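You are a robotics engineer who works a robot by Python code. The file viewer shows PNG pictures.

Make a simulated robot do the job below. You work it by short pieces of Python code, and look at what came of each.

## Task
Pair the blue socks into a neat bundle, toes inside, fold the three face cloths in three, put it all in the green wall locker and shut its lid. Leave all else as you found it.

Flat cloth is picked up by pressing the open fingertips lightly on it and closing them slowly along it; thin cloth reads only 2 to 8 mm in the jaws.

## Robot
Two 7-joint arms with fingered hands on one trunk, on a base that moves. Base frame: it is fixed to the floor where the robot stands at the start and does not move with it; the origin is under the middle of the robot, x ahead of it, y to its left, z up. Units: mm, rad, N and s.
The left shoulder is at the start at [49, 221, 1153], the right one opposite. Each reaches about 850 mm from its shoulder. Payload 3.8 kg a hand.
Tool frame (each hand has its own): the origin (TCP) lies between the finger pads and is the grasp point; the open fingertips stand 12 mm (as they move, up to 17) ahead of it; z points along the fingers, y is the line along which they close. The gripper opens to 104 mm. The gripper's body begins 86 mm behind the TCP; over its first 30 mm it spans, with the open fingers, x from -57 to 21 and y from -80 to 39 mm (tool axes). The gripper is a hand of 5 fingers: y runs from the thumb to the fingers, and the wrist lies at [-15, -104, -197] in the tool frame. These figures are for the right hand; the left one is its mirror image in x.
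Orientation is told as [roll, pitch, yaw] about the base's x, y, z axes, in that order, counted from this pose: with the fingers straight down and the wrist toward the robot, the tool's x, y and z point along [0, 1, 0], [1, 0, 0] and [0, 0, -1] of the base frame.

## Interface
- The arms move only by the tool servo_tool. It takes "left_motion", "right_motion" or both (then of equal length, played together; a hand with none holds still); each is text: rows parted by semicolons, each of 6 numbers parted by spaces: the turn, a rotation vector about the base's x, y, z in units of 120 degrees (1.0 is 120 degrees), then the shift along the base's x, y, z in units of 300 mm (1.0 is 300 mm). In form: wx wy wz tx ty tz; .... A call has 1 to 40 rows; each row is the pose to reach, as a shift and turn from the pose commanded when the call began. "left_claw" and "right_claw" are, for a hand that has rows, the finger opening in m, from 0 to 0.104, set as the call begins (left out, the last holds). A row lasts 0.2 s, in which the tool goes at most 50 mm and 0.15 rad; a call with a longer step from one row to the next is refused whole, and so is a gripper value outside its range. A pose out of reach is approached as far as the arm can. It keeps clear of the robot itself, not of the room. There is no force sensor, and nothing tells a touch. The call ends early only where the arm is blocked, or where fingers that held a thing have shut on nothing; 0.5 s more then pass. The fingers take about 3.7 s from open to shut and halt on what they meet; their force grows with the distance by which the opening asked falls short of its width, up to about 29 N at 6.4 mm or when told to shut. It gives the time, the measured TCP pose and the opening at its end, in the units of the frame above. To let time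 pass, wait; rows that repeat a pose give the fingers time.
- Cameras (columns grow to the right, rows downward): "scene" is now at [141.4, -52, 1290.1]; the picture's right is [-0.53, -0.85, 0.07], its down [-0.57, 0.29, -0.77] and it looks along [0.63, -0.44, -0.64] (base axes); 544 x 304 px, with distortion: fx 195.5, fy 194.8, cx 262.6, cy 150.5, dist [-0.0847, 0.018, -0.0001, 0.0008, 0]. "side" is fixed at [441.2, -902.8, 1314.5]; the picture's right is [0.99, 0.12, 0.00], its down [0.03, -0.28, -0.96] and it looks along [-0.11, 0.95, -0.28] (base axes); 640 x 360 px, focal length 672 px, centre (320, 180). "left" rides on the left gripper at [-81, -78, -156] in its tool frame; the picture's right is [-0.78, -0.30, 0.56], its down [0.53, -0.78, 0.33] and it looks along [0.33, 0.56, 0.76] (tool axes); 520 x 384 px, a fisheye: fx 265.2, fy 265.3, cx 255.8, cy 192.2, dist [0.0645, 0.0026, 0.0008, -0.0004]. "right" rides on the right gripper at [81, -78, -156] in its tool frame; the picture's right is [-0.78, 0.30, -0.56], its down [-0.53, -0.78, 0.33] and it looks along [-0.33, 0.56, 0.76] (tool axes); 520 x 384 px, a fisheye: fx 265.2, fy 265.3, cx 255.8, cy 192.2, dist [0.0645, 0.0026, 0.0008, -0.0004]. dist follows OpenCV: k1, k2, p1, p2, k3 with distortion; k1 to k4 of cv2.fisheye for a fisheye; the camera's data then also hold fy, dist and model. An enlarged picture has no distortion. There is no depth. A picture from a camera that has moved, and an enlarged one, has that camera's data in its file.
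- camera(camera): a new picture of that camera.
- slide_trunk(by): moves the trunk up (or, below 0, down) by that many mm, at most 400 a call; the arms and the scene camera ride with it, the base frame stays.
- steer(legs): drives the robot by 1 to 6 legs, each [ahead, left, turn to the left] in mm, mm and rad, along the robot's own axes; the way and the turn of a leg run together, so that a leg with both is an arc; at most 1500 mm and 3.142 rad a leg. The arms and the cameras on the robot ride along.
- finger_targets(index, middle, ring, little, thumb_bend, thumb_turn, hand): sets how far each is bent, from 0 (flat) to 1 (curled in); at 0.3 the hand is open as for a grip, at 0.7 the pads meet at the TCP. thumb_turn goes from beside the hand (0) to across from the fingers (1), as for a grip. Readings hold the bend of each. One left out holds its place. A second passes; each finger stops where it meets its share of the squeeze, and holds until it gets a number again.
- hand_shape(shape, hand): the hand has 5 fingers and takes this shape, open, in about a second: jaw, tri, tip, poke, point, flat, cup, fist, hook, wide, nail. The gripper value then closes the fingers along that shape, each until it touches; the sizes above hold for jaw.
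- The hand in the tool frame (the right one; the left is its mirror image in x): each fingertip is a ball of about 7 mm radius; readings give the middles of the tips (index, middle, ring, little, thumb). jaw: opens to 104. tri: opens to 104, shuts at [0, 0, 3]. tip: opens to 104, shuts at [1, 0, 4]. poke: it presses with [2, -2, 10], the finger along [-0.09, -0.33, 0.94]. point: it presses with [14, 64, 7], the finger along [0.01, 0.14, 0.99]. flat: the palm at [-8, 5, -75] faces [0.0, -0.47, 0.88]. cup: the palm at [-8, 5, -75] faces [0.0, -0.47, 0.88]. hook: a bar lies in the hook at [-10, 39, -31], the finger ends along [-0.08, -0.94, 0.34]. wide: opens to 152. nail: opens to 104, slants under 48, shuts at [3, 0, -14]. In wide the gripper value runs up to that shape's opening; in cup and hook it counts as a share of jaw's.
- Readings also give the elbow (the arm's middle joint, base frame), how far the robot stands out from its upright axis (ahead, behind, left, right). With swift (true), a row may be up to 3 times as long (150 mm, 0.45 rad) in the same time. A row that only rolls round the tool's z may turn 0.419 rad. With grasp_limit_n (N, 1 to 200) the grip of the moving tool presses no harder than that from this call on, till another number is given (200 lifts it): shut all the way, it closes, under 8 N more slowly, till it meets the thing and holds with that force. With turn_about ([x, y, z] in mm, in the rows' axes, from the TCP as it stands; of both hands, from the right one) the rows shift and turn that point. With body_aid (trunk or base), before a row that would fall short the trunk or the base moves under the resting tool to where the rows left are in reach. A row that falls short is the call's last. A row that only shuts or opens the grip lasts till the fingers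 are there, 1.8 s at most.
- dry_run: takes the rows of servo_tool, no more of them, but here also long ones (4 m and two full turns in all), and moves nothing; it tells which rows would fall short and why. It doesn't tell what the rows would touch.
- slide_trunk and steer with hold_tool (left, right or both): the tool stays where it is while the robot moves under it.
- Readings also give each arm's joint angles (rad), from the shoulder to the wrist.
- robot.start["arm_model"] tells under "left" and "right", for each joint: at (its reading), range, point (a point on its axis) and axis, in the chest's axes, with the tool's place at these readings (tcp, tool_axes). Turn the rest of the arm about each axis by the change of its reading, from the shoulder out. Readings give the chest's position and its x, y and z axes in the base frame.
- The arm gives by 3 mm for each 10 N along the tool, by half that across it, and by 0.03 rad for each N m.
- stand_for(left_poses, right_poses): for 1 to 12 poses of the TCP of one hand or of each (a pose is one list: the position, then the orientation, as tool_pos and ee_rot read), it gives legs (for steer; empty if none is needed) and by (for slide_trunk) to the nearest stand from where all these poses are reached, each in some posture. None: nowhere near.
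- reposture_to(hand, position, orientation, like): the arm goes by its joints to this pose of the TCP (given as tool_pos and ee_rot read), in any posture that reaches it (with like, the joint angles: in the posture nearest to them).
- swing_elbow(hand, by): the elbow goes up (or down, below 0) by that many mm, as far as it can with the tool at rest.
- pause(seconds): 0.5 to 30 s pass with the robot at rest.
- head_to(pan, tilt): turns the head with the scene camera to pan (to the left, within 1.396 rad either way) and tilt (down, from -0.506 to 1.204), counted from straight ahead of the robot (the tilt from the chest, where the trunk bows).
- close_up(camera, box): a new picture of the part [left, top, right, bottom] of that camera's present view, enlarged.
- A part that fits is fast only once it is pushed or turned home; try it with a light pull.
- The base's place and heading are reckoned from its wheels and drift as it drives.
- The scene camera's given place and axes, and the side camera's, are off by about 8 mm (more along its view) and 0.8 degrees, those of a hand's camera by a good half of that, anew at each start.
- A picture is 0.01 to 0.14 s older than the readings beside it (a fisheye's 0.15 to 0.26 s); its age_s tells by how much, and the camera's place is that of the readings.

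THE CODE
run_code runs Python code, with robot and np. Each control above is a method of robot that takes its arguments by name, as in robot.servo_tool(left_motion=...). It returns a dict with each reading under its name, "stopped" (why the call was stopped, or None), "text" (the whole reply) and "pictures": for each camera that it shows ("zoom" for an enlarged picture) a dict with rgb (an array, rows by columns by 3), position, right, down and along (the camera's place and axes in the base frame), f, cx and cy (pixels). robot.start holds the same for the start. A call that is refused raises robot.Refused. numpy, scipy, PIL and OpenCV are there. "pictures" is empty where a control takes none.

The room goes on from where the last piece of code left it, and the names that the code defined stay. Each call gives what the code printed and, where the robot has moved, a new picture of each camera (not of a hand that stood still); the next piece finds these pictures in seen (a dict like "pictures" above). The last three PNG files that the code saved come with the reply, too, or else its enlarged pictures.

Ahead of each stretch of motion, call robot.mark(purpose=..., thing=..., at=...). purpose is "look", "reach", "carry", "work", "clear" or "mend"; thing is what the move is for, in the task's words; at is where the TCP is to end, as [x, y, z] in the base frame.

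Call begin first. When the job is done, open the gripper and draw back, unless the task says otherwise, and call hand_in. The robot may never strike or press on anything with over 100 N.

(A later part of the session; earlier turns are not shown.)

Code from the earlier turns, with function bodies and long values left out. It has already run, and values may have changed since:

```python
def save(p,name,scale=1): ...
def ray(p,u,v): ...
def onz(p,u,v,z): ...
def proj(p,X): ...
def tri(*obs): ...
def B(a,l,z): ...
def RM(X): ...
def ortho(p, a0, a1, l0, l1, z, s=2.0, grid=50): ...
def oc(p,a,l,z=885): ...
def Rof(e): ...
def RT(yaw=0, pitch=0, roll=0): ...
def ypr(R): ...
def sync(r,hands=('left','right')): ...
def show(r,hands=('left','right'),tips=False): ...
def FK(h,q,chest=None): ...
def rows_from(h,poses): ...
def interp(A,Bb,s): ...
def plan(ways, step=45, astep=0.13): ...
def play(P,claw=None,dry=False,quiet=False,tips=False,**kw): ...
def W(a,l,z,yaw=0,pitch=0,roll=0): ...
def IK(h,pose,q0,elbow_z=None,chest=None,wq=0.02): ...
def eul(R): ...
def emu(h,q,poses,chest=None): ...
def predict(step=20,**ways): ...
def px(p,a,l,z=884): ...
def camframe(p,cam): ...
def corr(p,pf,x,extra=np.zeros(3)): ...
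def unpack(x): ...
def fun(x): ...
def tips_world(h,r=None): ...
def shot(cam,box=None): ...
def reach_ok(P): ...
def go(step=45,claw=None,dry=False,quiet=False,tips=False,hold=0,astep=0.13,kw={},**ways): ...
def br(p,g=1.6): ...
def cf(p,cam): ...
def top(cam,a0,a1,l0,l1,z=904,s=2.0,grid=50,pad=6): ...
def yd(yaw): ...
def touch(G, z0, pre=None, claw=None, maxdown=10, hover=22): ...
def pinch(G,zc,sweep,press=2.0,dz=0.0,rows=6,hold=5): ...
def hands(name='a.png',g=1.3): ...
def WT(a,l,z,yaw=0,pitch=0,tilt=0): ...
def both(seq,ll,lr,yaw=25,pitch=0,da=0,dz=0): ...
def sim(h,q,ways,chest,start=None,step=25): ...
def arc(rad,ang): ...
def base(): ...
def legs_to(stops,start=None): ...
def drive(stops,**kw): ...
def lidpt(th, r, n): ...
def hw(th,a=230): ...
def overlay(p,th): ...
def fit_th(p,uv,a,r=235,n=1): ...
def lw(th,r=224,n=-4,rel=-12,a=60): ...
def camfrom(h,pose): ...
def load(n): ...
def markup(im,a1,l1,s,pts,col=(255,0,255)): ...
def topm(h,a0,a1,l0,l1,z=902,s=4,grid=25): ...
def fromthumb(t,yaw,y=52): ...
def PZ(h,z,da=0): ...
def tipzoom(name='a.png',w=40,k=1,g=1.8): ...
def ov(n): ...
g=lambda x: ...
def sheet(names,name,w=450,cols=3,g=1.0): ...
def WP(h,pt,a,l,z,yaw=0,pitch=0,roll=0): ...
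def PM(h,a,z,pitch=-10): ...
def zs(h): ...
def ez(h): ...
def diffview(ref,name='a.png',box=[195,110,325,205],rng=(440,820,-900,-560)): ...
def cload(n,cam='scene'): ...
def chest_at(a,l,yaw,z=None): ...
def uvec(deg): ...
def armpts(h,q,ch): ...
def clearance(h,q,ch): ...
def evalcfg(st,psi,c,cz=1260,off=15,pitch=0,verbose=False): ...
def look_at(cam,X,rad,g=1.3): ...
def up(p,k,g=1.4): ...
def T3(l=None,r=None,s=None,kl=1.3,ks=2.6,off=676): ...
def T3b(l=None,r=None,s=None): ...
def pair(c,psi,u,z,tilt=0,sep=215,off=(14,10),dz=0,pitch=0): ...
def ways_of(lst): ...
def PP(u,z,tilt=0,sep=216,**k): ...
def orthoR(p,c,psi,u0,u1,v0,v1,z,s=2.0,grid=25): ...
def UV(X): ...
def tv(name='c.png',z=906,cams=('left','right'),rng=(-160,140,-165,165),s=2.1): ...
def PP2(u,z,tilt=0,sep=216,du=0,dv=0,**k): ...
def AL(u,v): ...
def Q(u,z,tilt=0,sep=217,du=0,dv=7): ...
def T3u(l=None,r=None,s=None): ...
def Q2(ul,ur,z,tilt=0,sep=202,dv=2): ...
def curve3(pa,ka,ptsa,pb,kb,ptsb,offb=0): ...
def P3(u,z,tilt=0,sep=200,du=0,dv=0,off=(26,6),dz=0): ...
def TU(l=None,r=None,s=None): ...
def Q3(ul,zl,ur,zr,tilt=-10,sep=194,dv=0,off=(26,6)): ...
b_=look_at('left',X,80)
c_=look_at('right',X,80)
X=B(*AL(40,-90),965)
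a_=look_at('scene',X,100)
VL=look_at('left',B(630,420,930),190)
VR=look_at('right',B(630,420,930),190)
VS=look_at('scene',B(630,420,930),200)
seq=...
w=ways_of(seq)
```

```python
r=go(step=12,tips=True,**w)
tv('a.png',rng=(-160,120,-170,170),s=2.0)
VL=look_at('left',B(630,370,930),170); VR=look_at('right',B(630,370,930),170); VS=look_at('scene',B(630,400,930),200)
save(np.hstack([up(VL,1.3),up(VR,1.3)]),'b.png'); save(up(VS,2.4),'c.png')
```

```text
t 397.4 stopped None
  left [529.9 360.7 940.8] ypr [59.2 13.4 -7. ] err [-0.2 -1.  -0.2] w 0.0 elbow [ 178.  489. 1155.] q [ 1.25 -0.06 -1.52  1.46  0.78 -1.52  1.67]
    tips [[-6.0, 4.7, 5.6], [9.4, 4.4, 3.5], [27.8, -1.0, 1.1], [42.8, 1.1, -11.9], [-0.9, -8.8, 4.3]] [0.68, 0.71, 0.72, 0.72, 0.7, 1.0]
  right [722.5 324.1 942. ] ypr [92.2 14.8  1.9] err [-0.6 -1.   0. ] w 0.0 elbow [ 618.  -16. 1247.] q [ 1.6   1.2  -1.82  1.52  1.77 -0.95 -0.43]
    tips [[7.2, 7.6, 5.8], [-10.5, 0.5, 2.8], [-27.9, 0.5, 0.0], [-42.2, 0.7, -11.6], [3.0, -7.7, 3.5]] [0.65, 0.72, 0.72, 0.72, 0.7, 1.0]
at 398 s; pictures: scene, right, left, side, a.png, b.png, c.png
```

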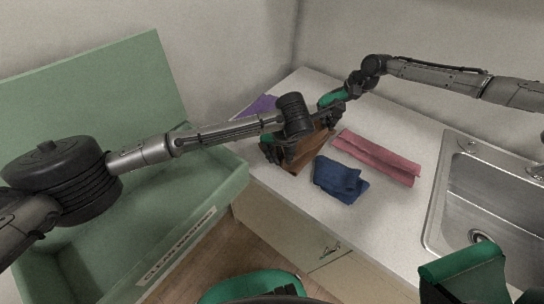

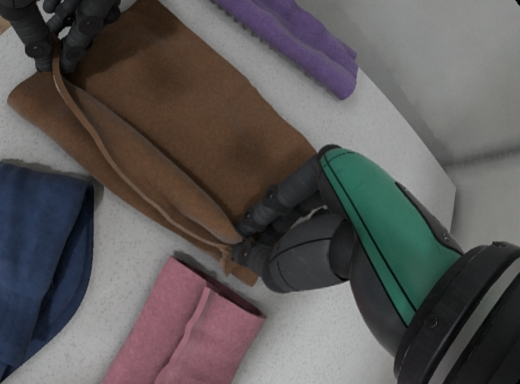

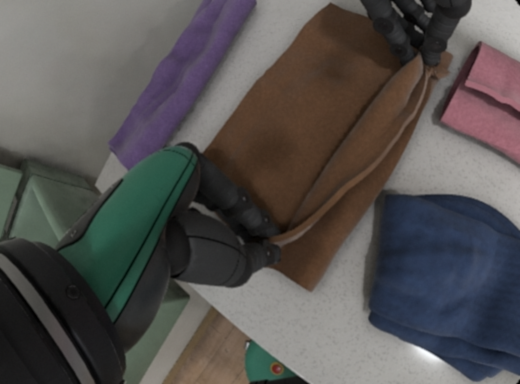

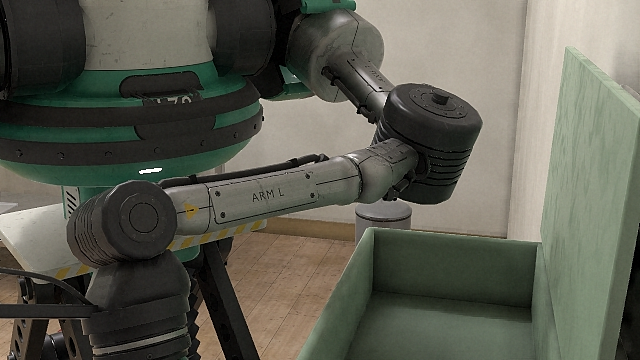

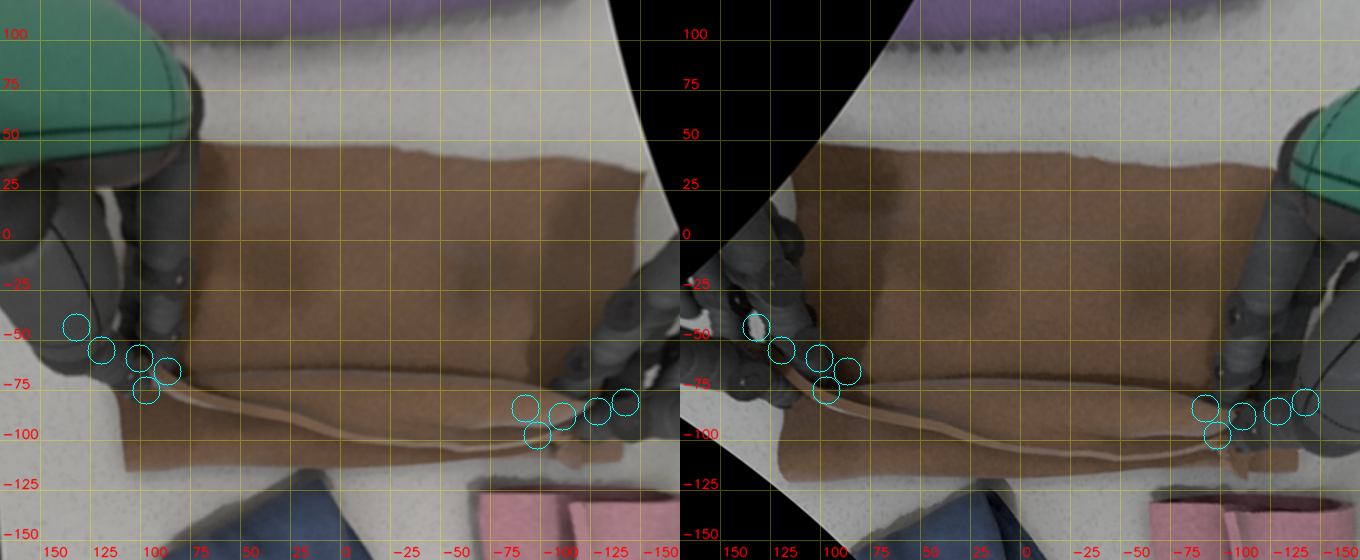

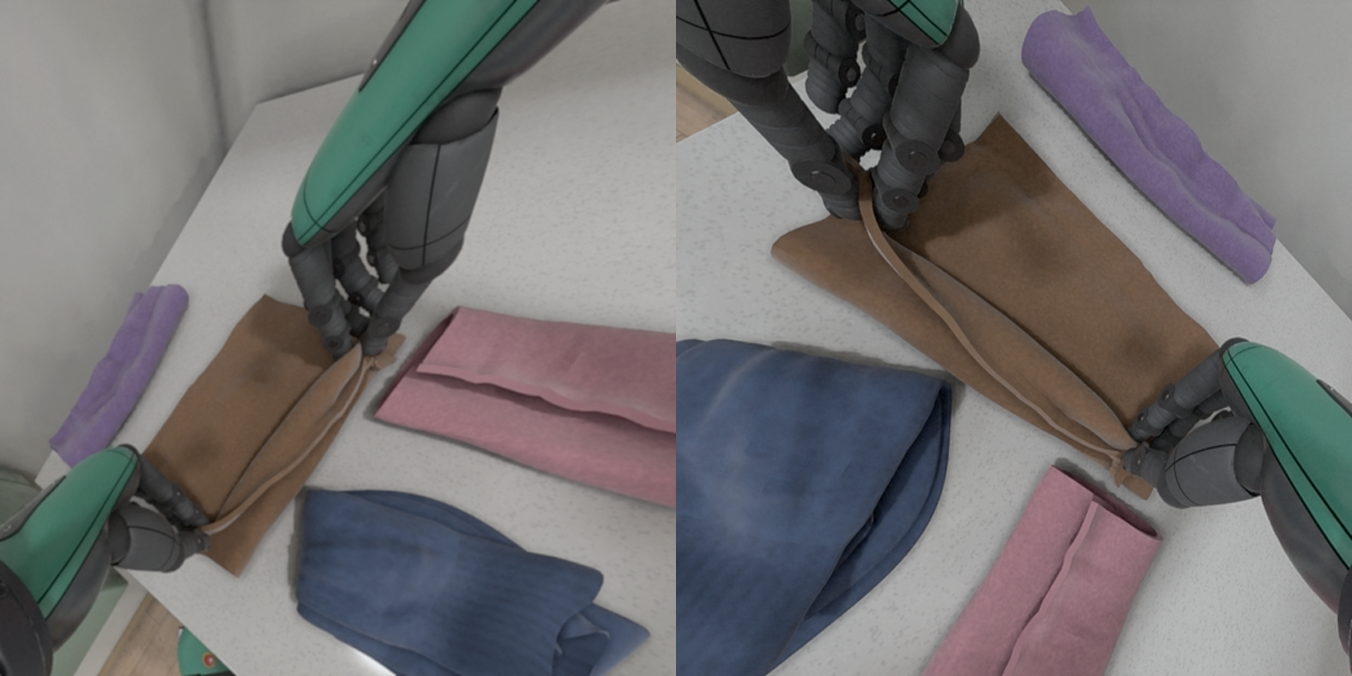

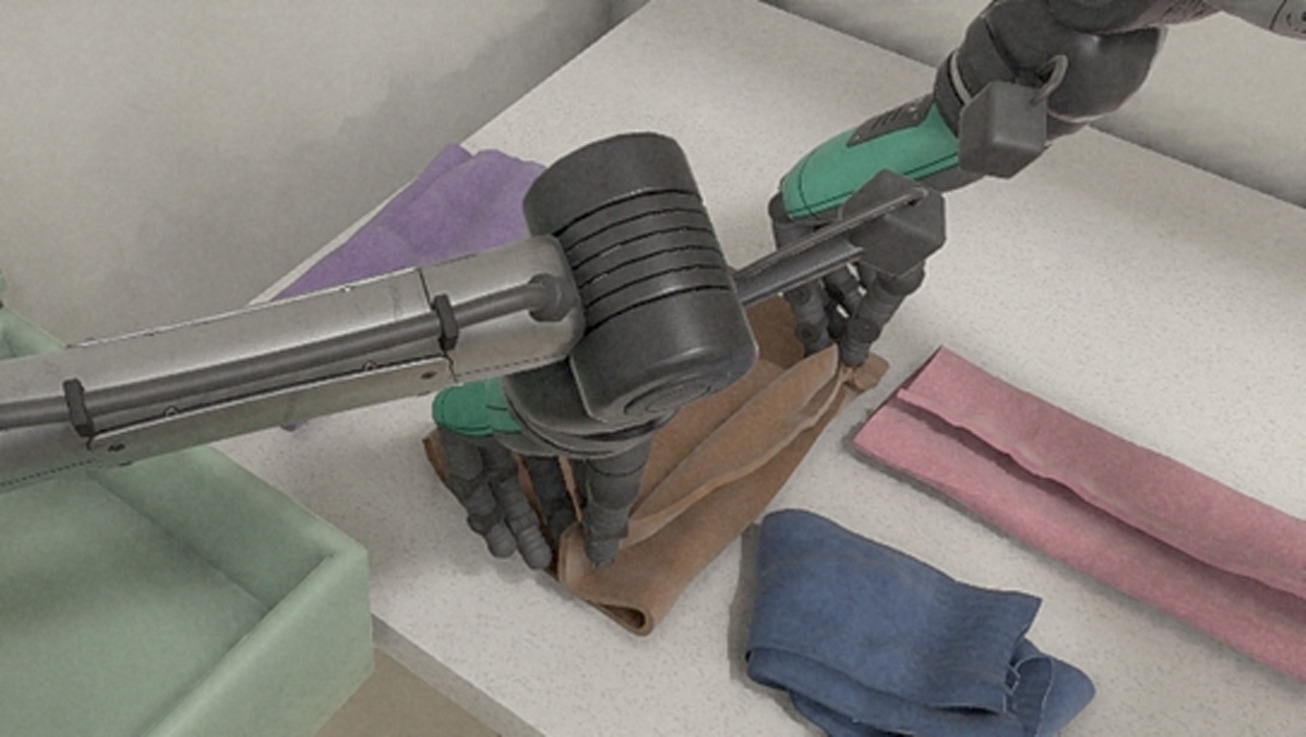

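```python
rs=[Q3(-65,941,-91,944,16,195,-4),Q3(-65,941,-91,948,16,195,-4),Q3(-65,941,-86,958,15,197,-5),Q3(-65,941,-72,975,12,205,-9)]
robot.mark(purpose='clear',thing='brown face cloth (let the hem unroll)',at=list(rs[-1]['right'][0]))
r=go(right=[p['right'] for p in rs],step=[1,1,4,9],claw={'right':54},tips=True)
tv('a.png',rng=(-160,120,-170,170),s=2.0)
VL=look_at('left',B(650,370,930),170); VR=look_at('right',B(650,370,930),170); VS=look_at('scene',B(660,370,930),150)
save(np.hstack([up(VL,1.3),up(VR,1.3)]),'b.png'); save(up(VS,2.4),'c.png')
```

```text
t 400.9 stopped None
  right [733.7 339.7 975.2] ypr [92.  12.   1.3] err [-0.6 -0.7  0.2] w 54.0 elbow [ 619.  -14. 1252.] q [ 1.62  1.19 -1.77  1.5   1.8  -0.98 -0.45]
    tips [[5.8, 34.0, 4.8], [-9.7, 33.8, 3.5], [-27.3, 35.1, 0.1], [-43.1, 36.0, -11.3], [-0.5, -34.6, 3.1]] [0.49, 0.49, 0.49, 0.49, 0.48, 1.0]
at 401 s; pictures: scene, right, side, a.png, b.png, c.png
```

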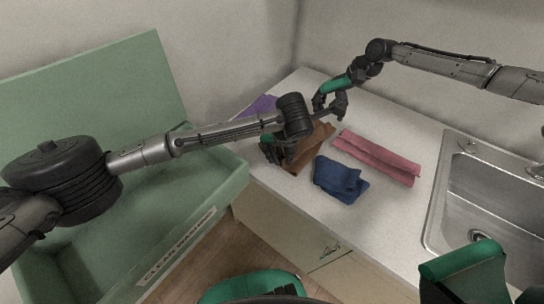

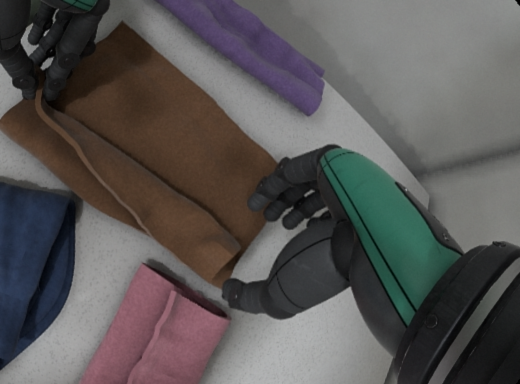

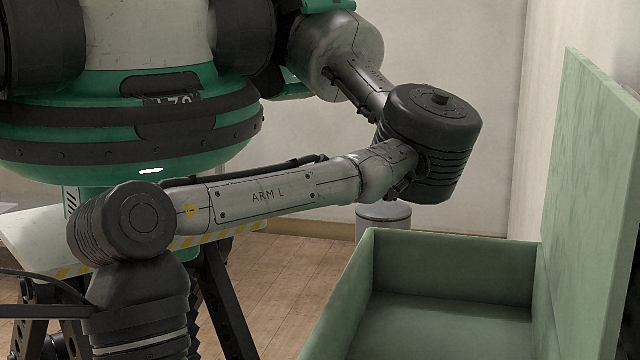

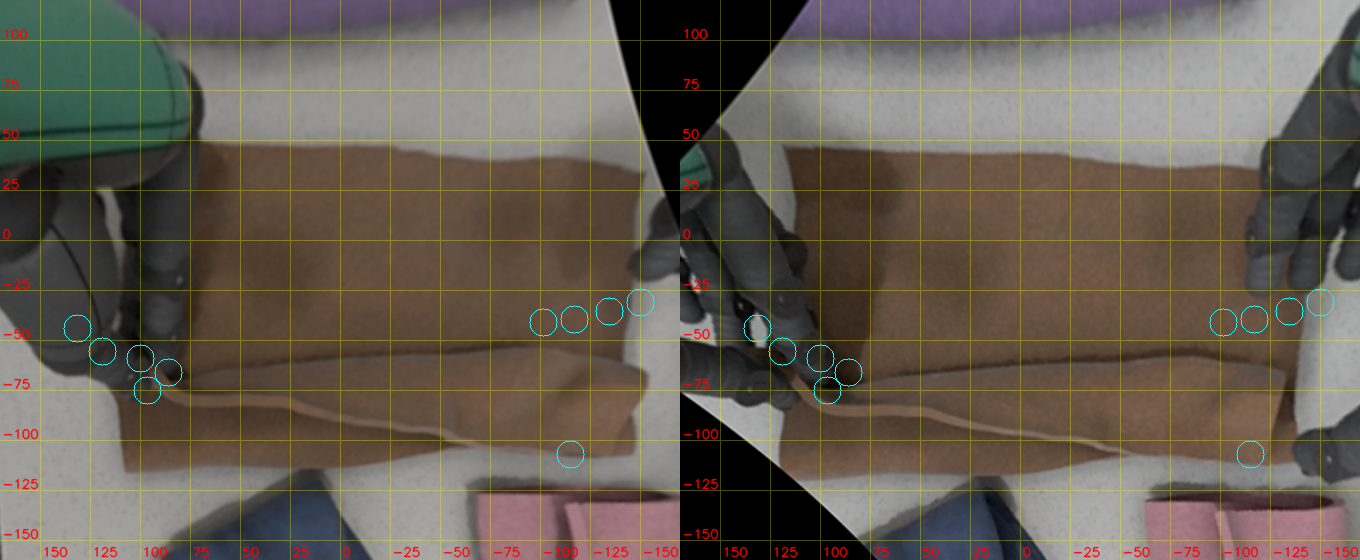

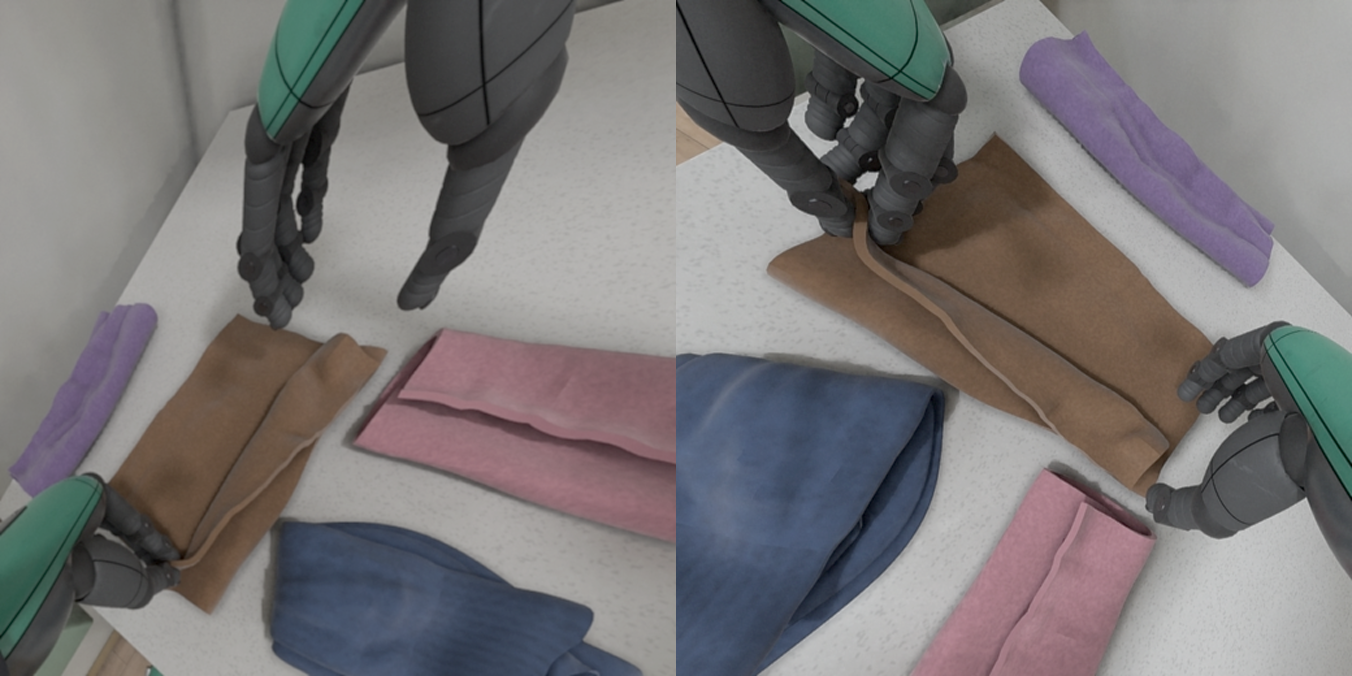

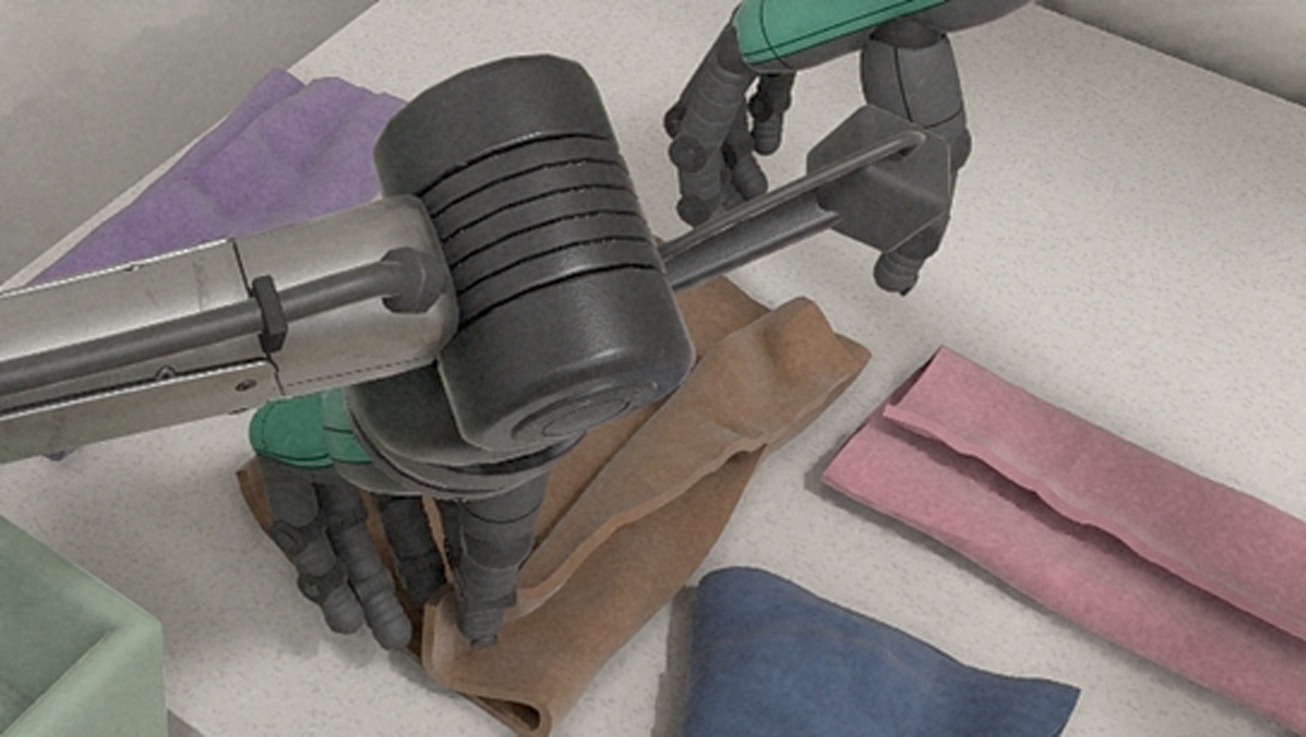

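```python
X=B(*AL(-90,-120),915)
VL=look_at('left',X,60); VR=look_at('right',X,60); VS=look_at('scene',X,55)
save(np.hstack([up(VL,1.3),up(VR,1.3)]),'a.png'); save(up(VS,2.4),'b.png')
print(VL['rgb'].shape,VR['rgb'].shape)
```

```text
(520, 520, 3) (520, 520, 3)
at 401 s; pictures: a.png, b.png
```

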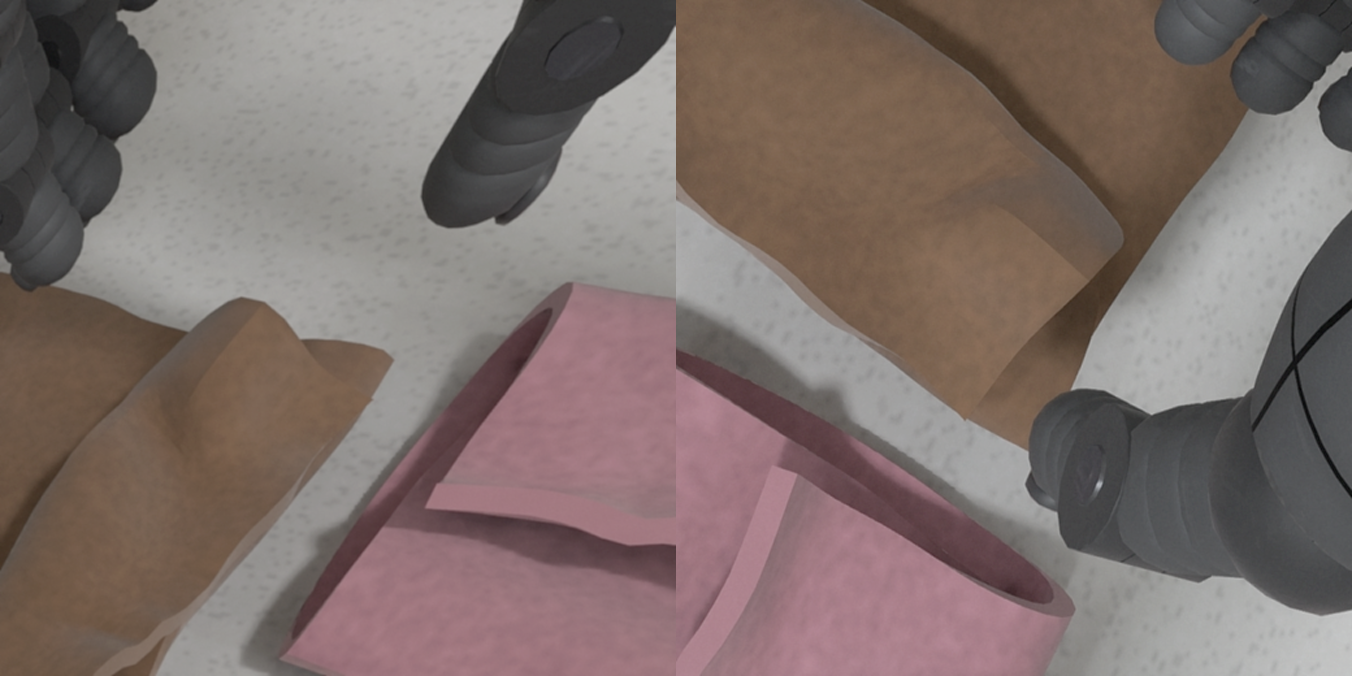

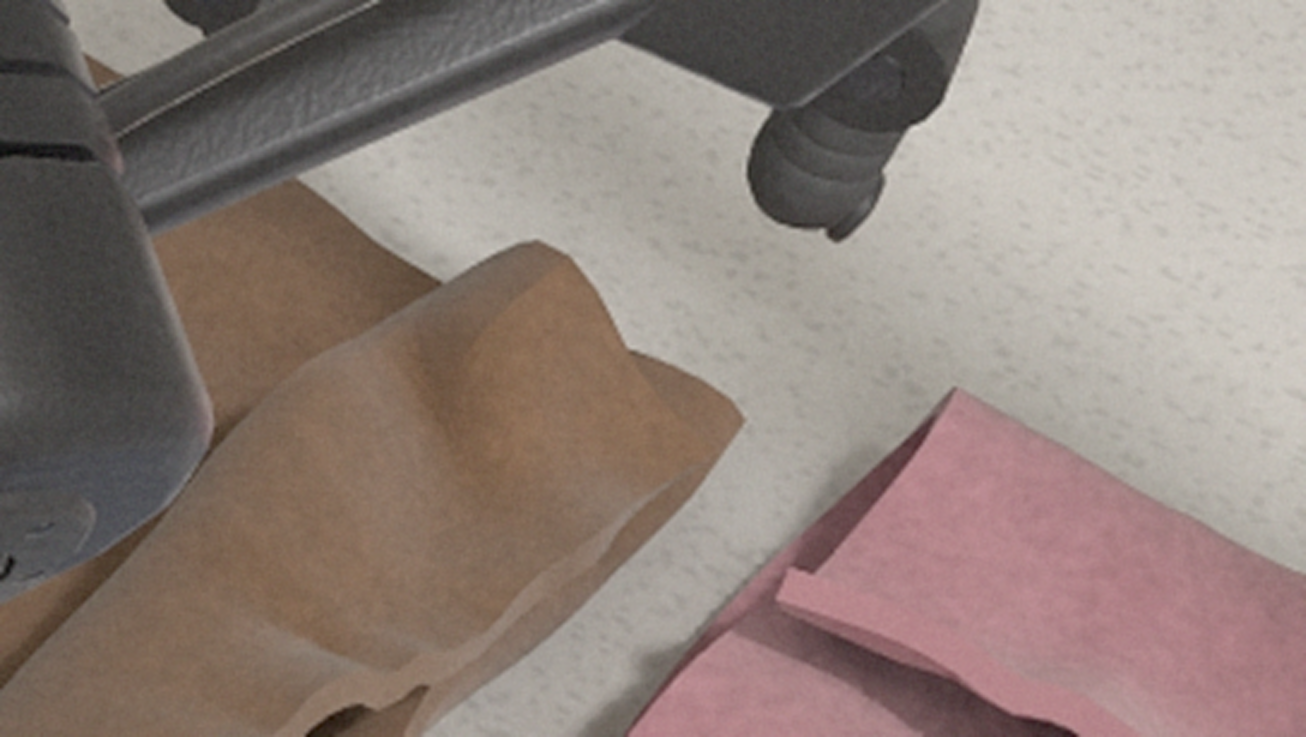

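```python
print('tip',TU((372,401),(966,419),(703,462)),TU((372,401),(966,419)))
print('ridge end',TU((265,303),(1090,280),(568,256)))
print('ridge far',TU((243,298),(1122,240),(535,240)))
print('lower apex end',TU((393,357),None,(746,420)))
print('ridge mid',TU((188,420),(980,205),(460,400)))
print('pink near',TU((280,658),None,None) if False else '', TU((575,283),(1075,610),(957,387)))
print([UV(x).round() for x in tips_world('right')],[UV(x).round() for x in tips_world('left')])
```

```text
tip (array([-111.9, -119. ,  921.3]), [1.4, 1.5, 1.2]) (array([-112.4, -117.7,  924.3]), [1.2, 1.2])
ridge end (array([ -83.8, -118.1,  941.2]), [0.9, 1.0, 0.4])
ridge far (array([ -77. , -120.5,  939. ]), [0.8, 1.6, 1.0])
lower apex end (array([-107.5, -146.7,  905.5]), [0.0, 0.0])
ridge mid (array([-82.4, -98. , 928.5]), [1.6, 0.5, 1.1])
pink near  (array([-130. , -155.4,  921.4]), [0.3, 0.3, 0.4])
[array([ -41., -102.,  964.]), array([ -40., -117.,  964.]), array([ -36., -135.,  967.]), array([ -31., -150.,  978.]), array([-107., -115.,  979.])] [array([-66.,  86., 936.]), array([-59., 100., 936.]), array([-56., 119., 938.]), array([-44., 131., 948.]), array([-75.,  96., 940.])]
at 401 s; pictures: none, as the robot has not moved
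```

```python
X=B(*AL(-100,-40),925)
VL=look_at('left',X,90); VR=look_at('right',X,90); VS=look_at('scene',X,80)
save(np.hstack([up(VL,1.3),up(VR,1.3)]),'a.png'); save(up(VS,2.4),'b.png')
```

```text
at 401 s; pictures: a.png, b.png
```

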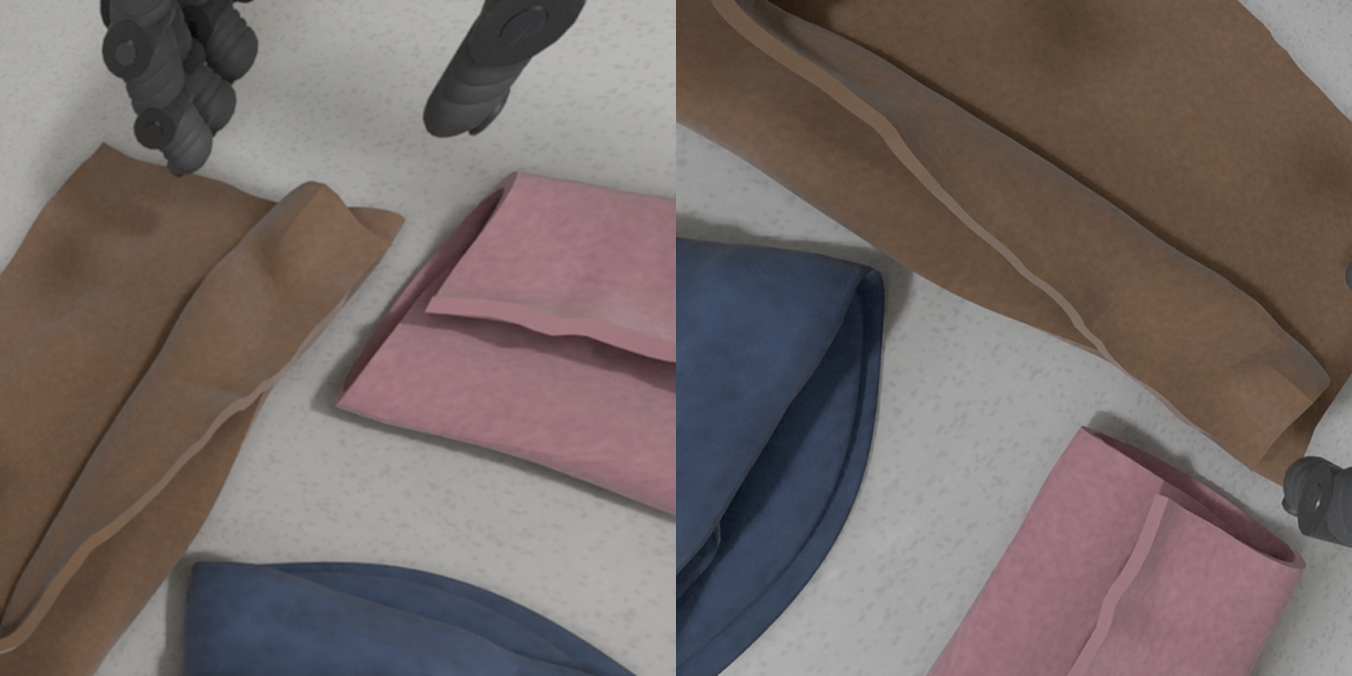

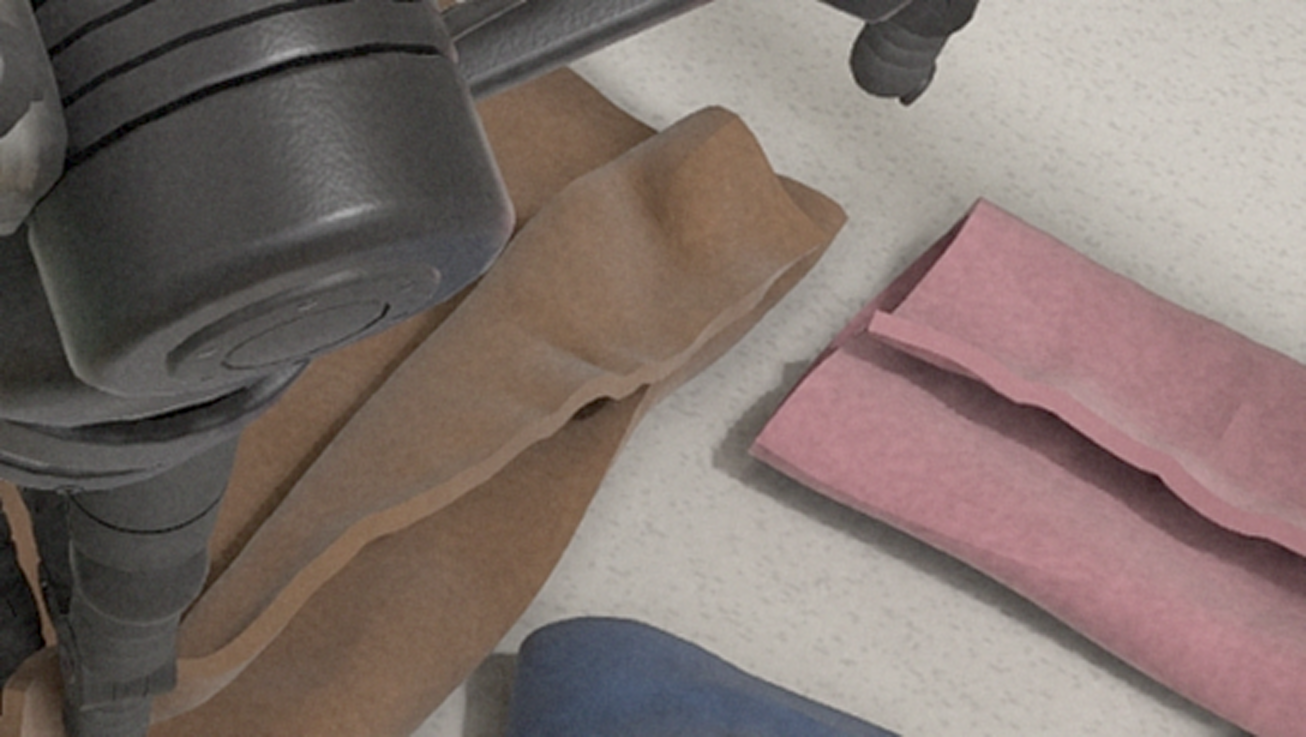

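```python
YL,YR=70,93
def WU(u,v,z,yaw,pitch=0,roll=0): return W(*AL(u,v),z,yaw,pitch,roll)
robot.mark(purpose='mend',thing='brown face cloth (take it anew by the far edge)',at=list(B(*AL(20,-118),921)))
Lw=[WU(-64,93,943,60,14,-7),WU(-62,93,950,60,14,-7),WU(-52,93,966,61,12,-6),WU(-10,90,972,66,7,-3),WU(31,87,950,YL,2.5)]
Rw=[WU(-64,-113,975,92,11),WU(-50,-114,974,92,10),WU(-30,-115,972,92,8),WU(-4,-117,964,93,5),WU(19,-118,950,YR,2.5)]
predict(left=Lw,right=Rw)
P=plan({'left':Lw,'right':Rw},[4,4,8,20,20]); print(len(P['left']))
r=go(left=Lw,right=Rw,step=[4,4,8,20,20],claw={'left':43,'right':43},tips=True)
tv('a.png',rng=(-160,120,-170,170),s=2.0)
```

```text
left end q [ 1.33 -0.09 -1.57  1.27  0.7  -1.58  1.68] elbow [ 189.  488. 1178.] min z 1156.0 l range 488.0 494.0 max q2 -0.06 q6 -1.61 q4 1.46
right end q [ 1.5   0.96 -1.71  1.22  1.93 -0.8  -0.61] elbow [ 621.   51. 1231.] min z 1231.0 l range -10.0 51.0 max q2 1.17 q6 -0.96 q4 1.49
16
t 404.6 stopped None
  left [543.4 455.7 950.6] ypr [70.1  2.6 -0.1] err [ 0.  -1.3  0.6] w 43.7 elbow [ 190.  488. 1184.] q [ 1.36 -0.09 -1.59  1.27  0.73 -1.57  1.7 ]
    tips [[-6.0, 28.0, 3.8], [11.0, 29.3, 3.9], [26.3, 29.0, 1.1], [42.4, 31.4, -12.0], [0.3, -29.9, 2.7]] [0.53, 0.53, 0.54, 0.53, 0.53, 1.0]
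  right [746.7 429.4 950.1] ypr [93.2  2.7  0. ] err [-0.3 -1.3  0.1] w 43.7 elbow [ 621.   50. 1229.] q [ 1.48  0.96 -1.69  1.23  1.91 -0.81 -0.6 ]
    tips [[5.7, 27.5, 3.9], [-11.0, 27.7, 3.8], [-26.2, 28.3, 0.1], [-42.7, 32.2, -11.6], [-0.4, -29.4, 2.9]] [0.54, 0.54, 0.54, 0.53, 0.53, 1.0]
at 405 s; pictures: scene, right, left, side, a.png
```

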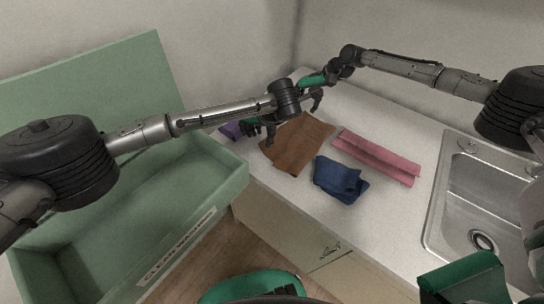

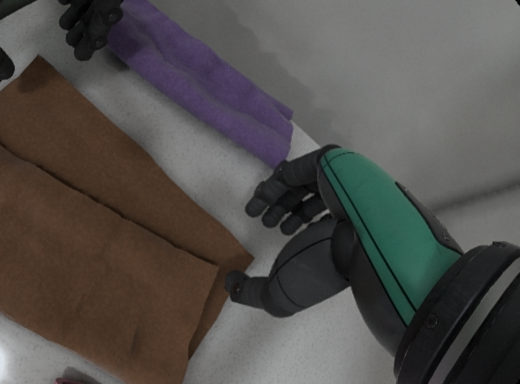

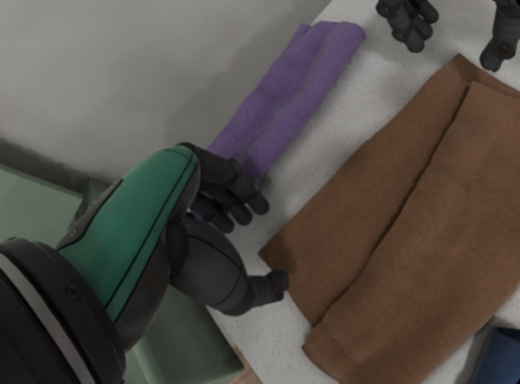

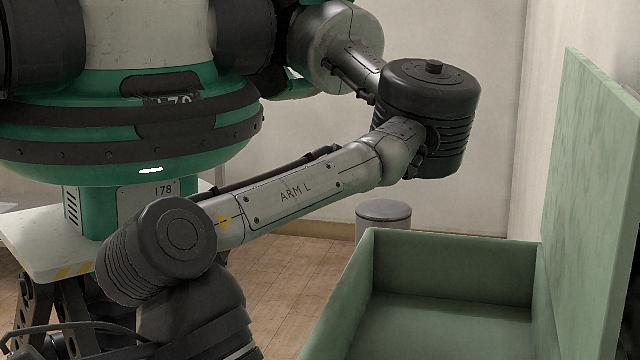

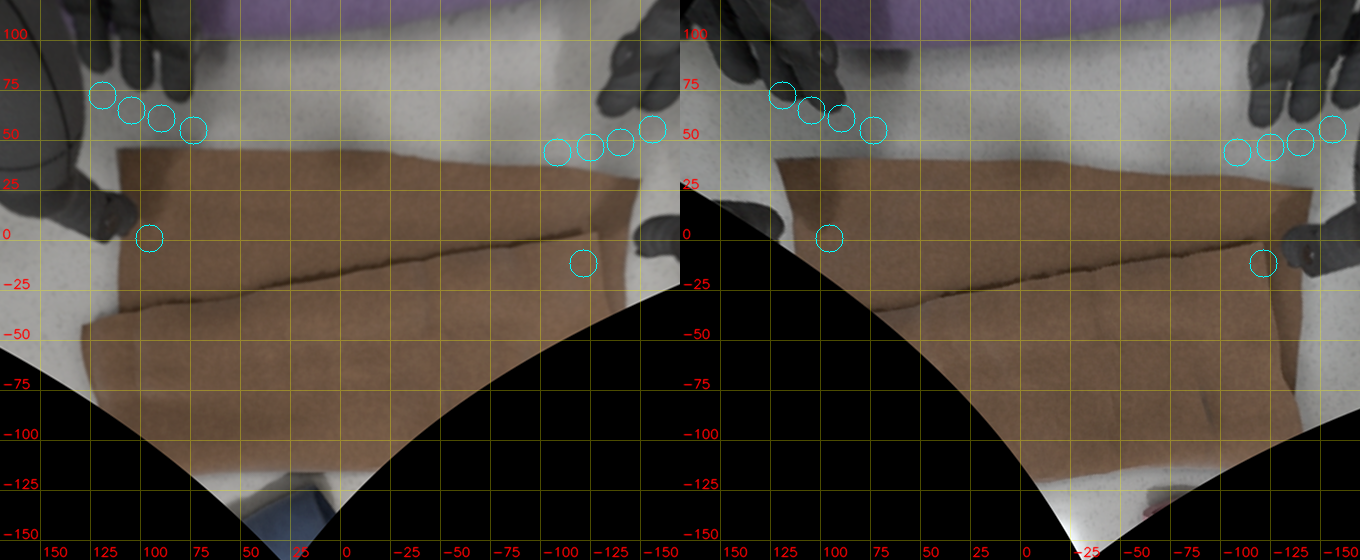

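```python
YR=88
gl=(30,82); gr=(11,-131)
r=go(left=[WU(*gl,936,YL,2.5),WU(*gl,928,YL,2.5)],right=[WU(gr[0]+1,gr[1],938,YR,2.5),WU(*gr,928,YR,2.5)],step=[12,8],tips=True)
tv('a.png',rng=(-100,100,-180,150),s=2.1)
X=B(*AL(0,-128),910)
VL=look_at('left',X,60); VR=look_at('right',X,60); VS=look_at('scene',X,60)
save(np.hstack([up(VL,1.3),up(VR,1.3)]),'b.png')
```

```text
t 405.8 stopped None
  left [548.8 454.  927.9] ypr [70.1  2.6 -0.1] err [ 0.5 -1.7 -0.1] w 43.7 elbow [ 194.  479. 1174.] q [ 1.32 -0.12 -1.62  1.21  0.7  -1.52  1.7 ]
    tips [[-6.0, 28.0, 3.8], [11.0, 29.3, 3.9], [26.3, 29.0, 1.1], [42.4, 31.4, -12.0], [0.3, -29.9, 2.7]] [0.53, 0.53, 0.54, 0.53, 0.53, 1.0]
  right [759.1 420.7 927.5] ypr [88.1  2.8  0.1] err [-0.3 -1.1 -0.5] w 43.7 elbow [ 621.   48. 1226.] q [ 1.46  0.97 -1.73  1.21  1.9  -0.73 -0.55]
    tips [[5.7, 27.5, 3.9], [-11.0, 27.7, 3.8], [-26.2, 28.3, 0.1], [-42.7, 32.2, -11.6], [-0.4, -29.4, 2.9]] [0.54, 0.54, 0.54, 0.53, 0.53, 1.0]
at 406 s; pictures: scene, right, left, side, a.png, b.png
```

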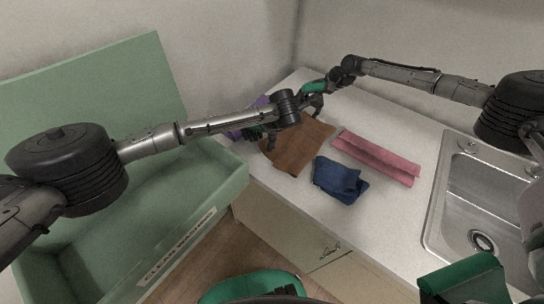

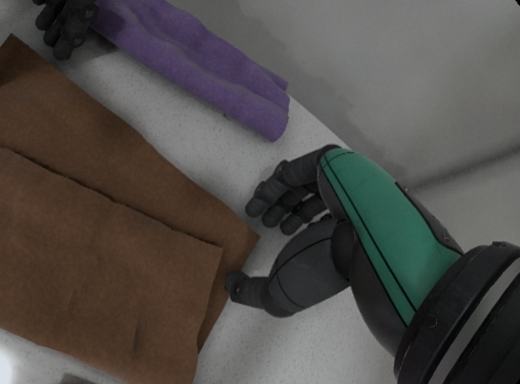

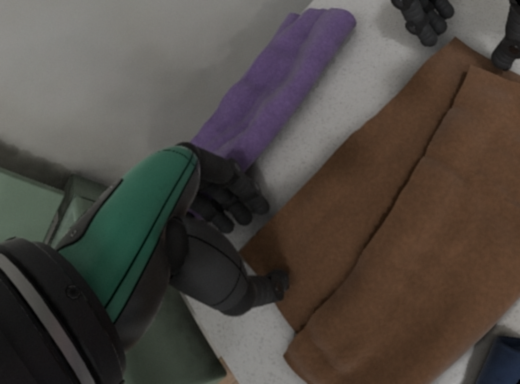

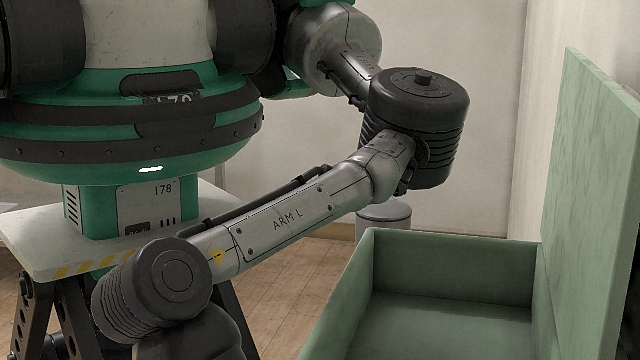

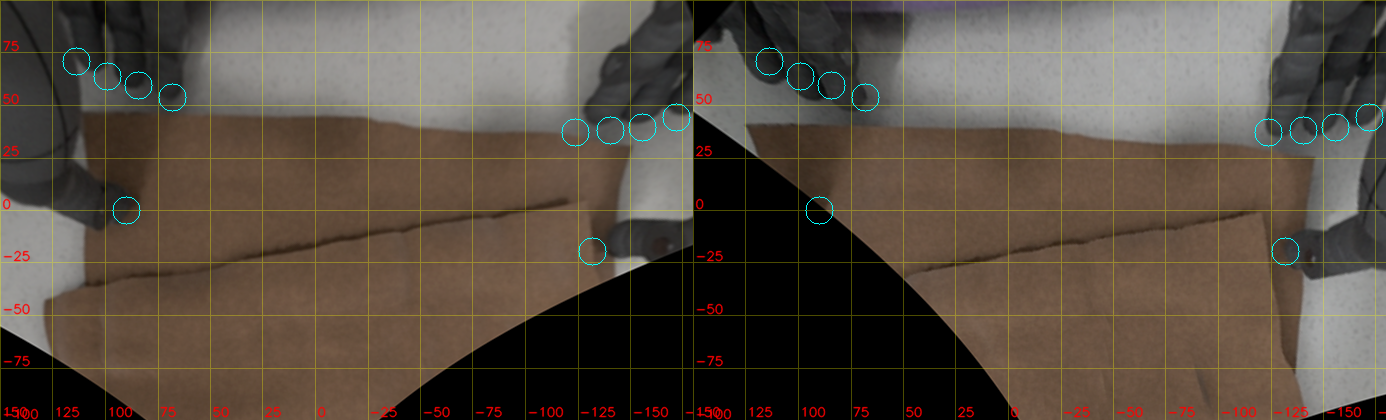

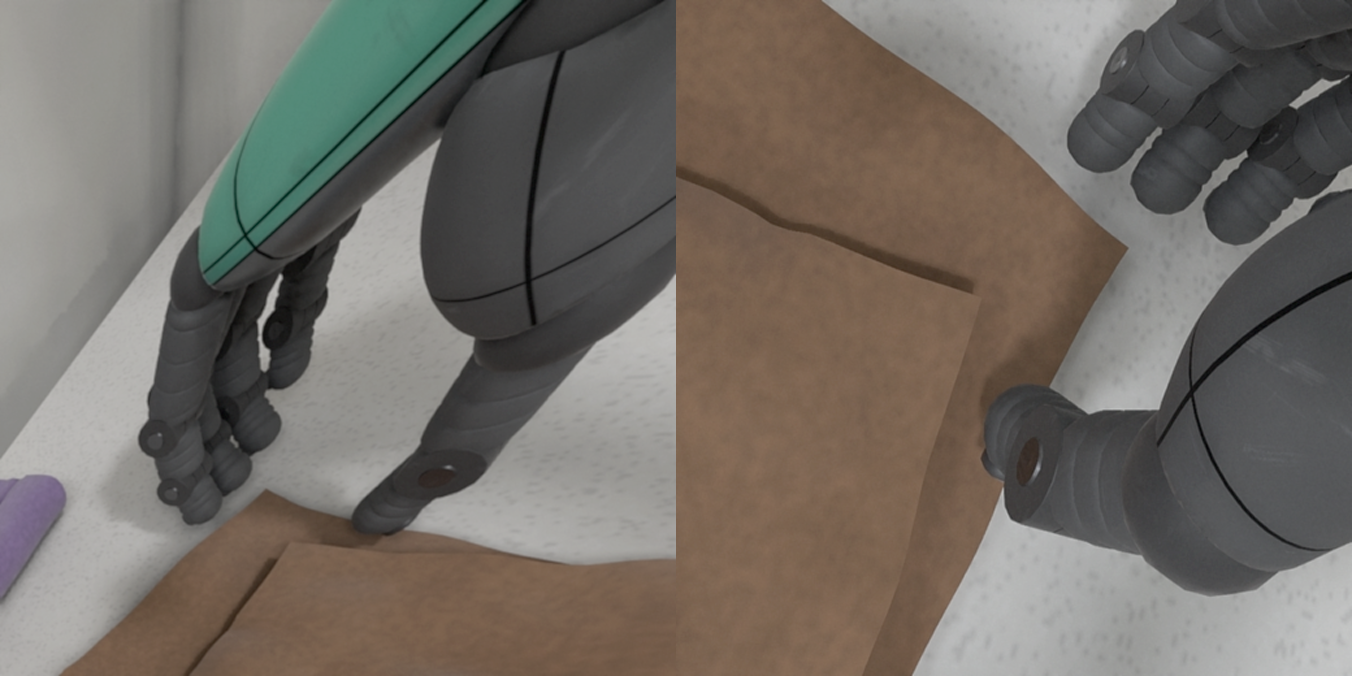

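```python
gl=(30,82); gr=(11,-129.5)
G={'left':(*AL(*gl),YL,2.5),'right':(*AL(*gr),YR,2.5)}
z={'left':919.5,'right':919.5}
r=go(step=4.5,quiet=True,**{h:[W(G[h][0],G[h][1],z[h],*G[h][2:])] for h in G})
for it in range(3):
    todo=[h for h in G if r[h+'_tool_pos'][2]-z[h]<1.3]
    if not todo: break
    for h in todo: z[h]-=2
    r=go(step=4,quiet=True,**{h:[W(G[h][0],G[h][1],z[h],*G[h][2:])] for h in todo})
zc={h:r[h+'_tool_pos'][2] for h in G}; print(z,zc)
r=pinch(G,zc,-11,press=2.2)
X=B(*AL(0,-128),915)
VL=look_at('left',X,60); VR=look_at('right',X,60)
save(np.hstack([up(VL,1.3),up(VR,1.3)]),'b.png')
hands('a.png')
```

```text
{'left': 919.5, 'right': 917.5} {'left': 921.8, 'right': 920.9}
t 410.3 stopped None
  left [543.8 443.3 922.8] ypr [70.1  2.6 -0.2] err [-0.7 -2.   3.2] w 0.0 elbow [ 193.  478. 1169.] q [ 1.3  -0.13 -1.62  1.23  0.69 -1.54  1.73]
    tips [[-6.7, 3.4, 4.1], [7.0, 2.6, 4.0], [26.9, 0.0, -0.2], [42.1, 2.1, -12.1], [0.7, -7.5, 3.3]] [0.7, 0.71, 0.72, 0.72, 0.7, 1.0]
  right [756.6 409.1 921.5] ypr [88.1  2.4 -0.1] err [-1.  -1.9  2.8] w 0.0 elbow [ 620.   37. 1223.] q [ 1.44  1.   -1.73  1.25  1.89 -0.71 -0.55]
    tips [[6.0, 4.0, 5.1], [-13.6, 3.0, 3.5], [-27.0, 0.0, -0.1], [-43.5, 0.8, -12.8], [-0.8, -8.9, 3.4]] [0.68, 0.71, 0.72, 0.72, 0.7, 1.0]
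at 410 s; pictures: scene, right, left, side, b.png, a.png
```

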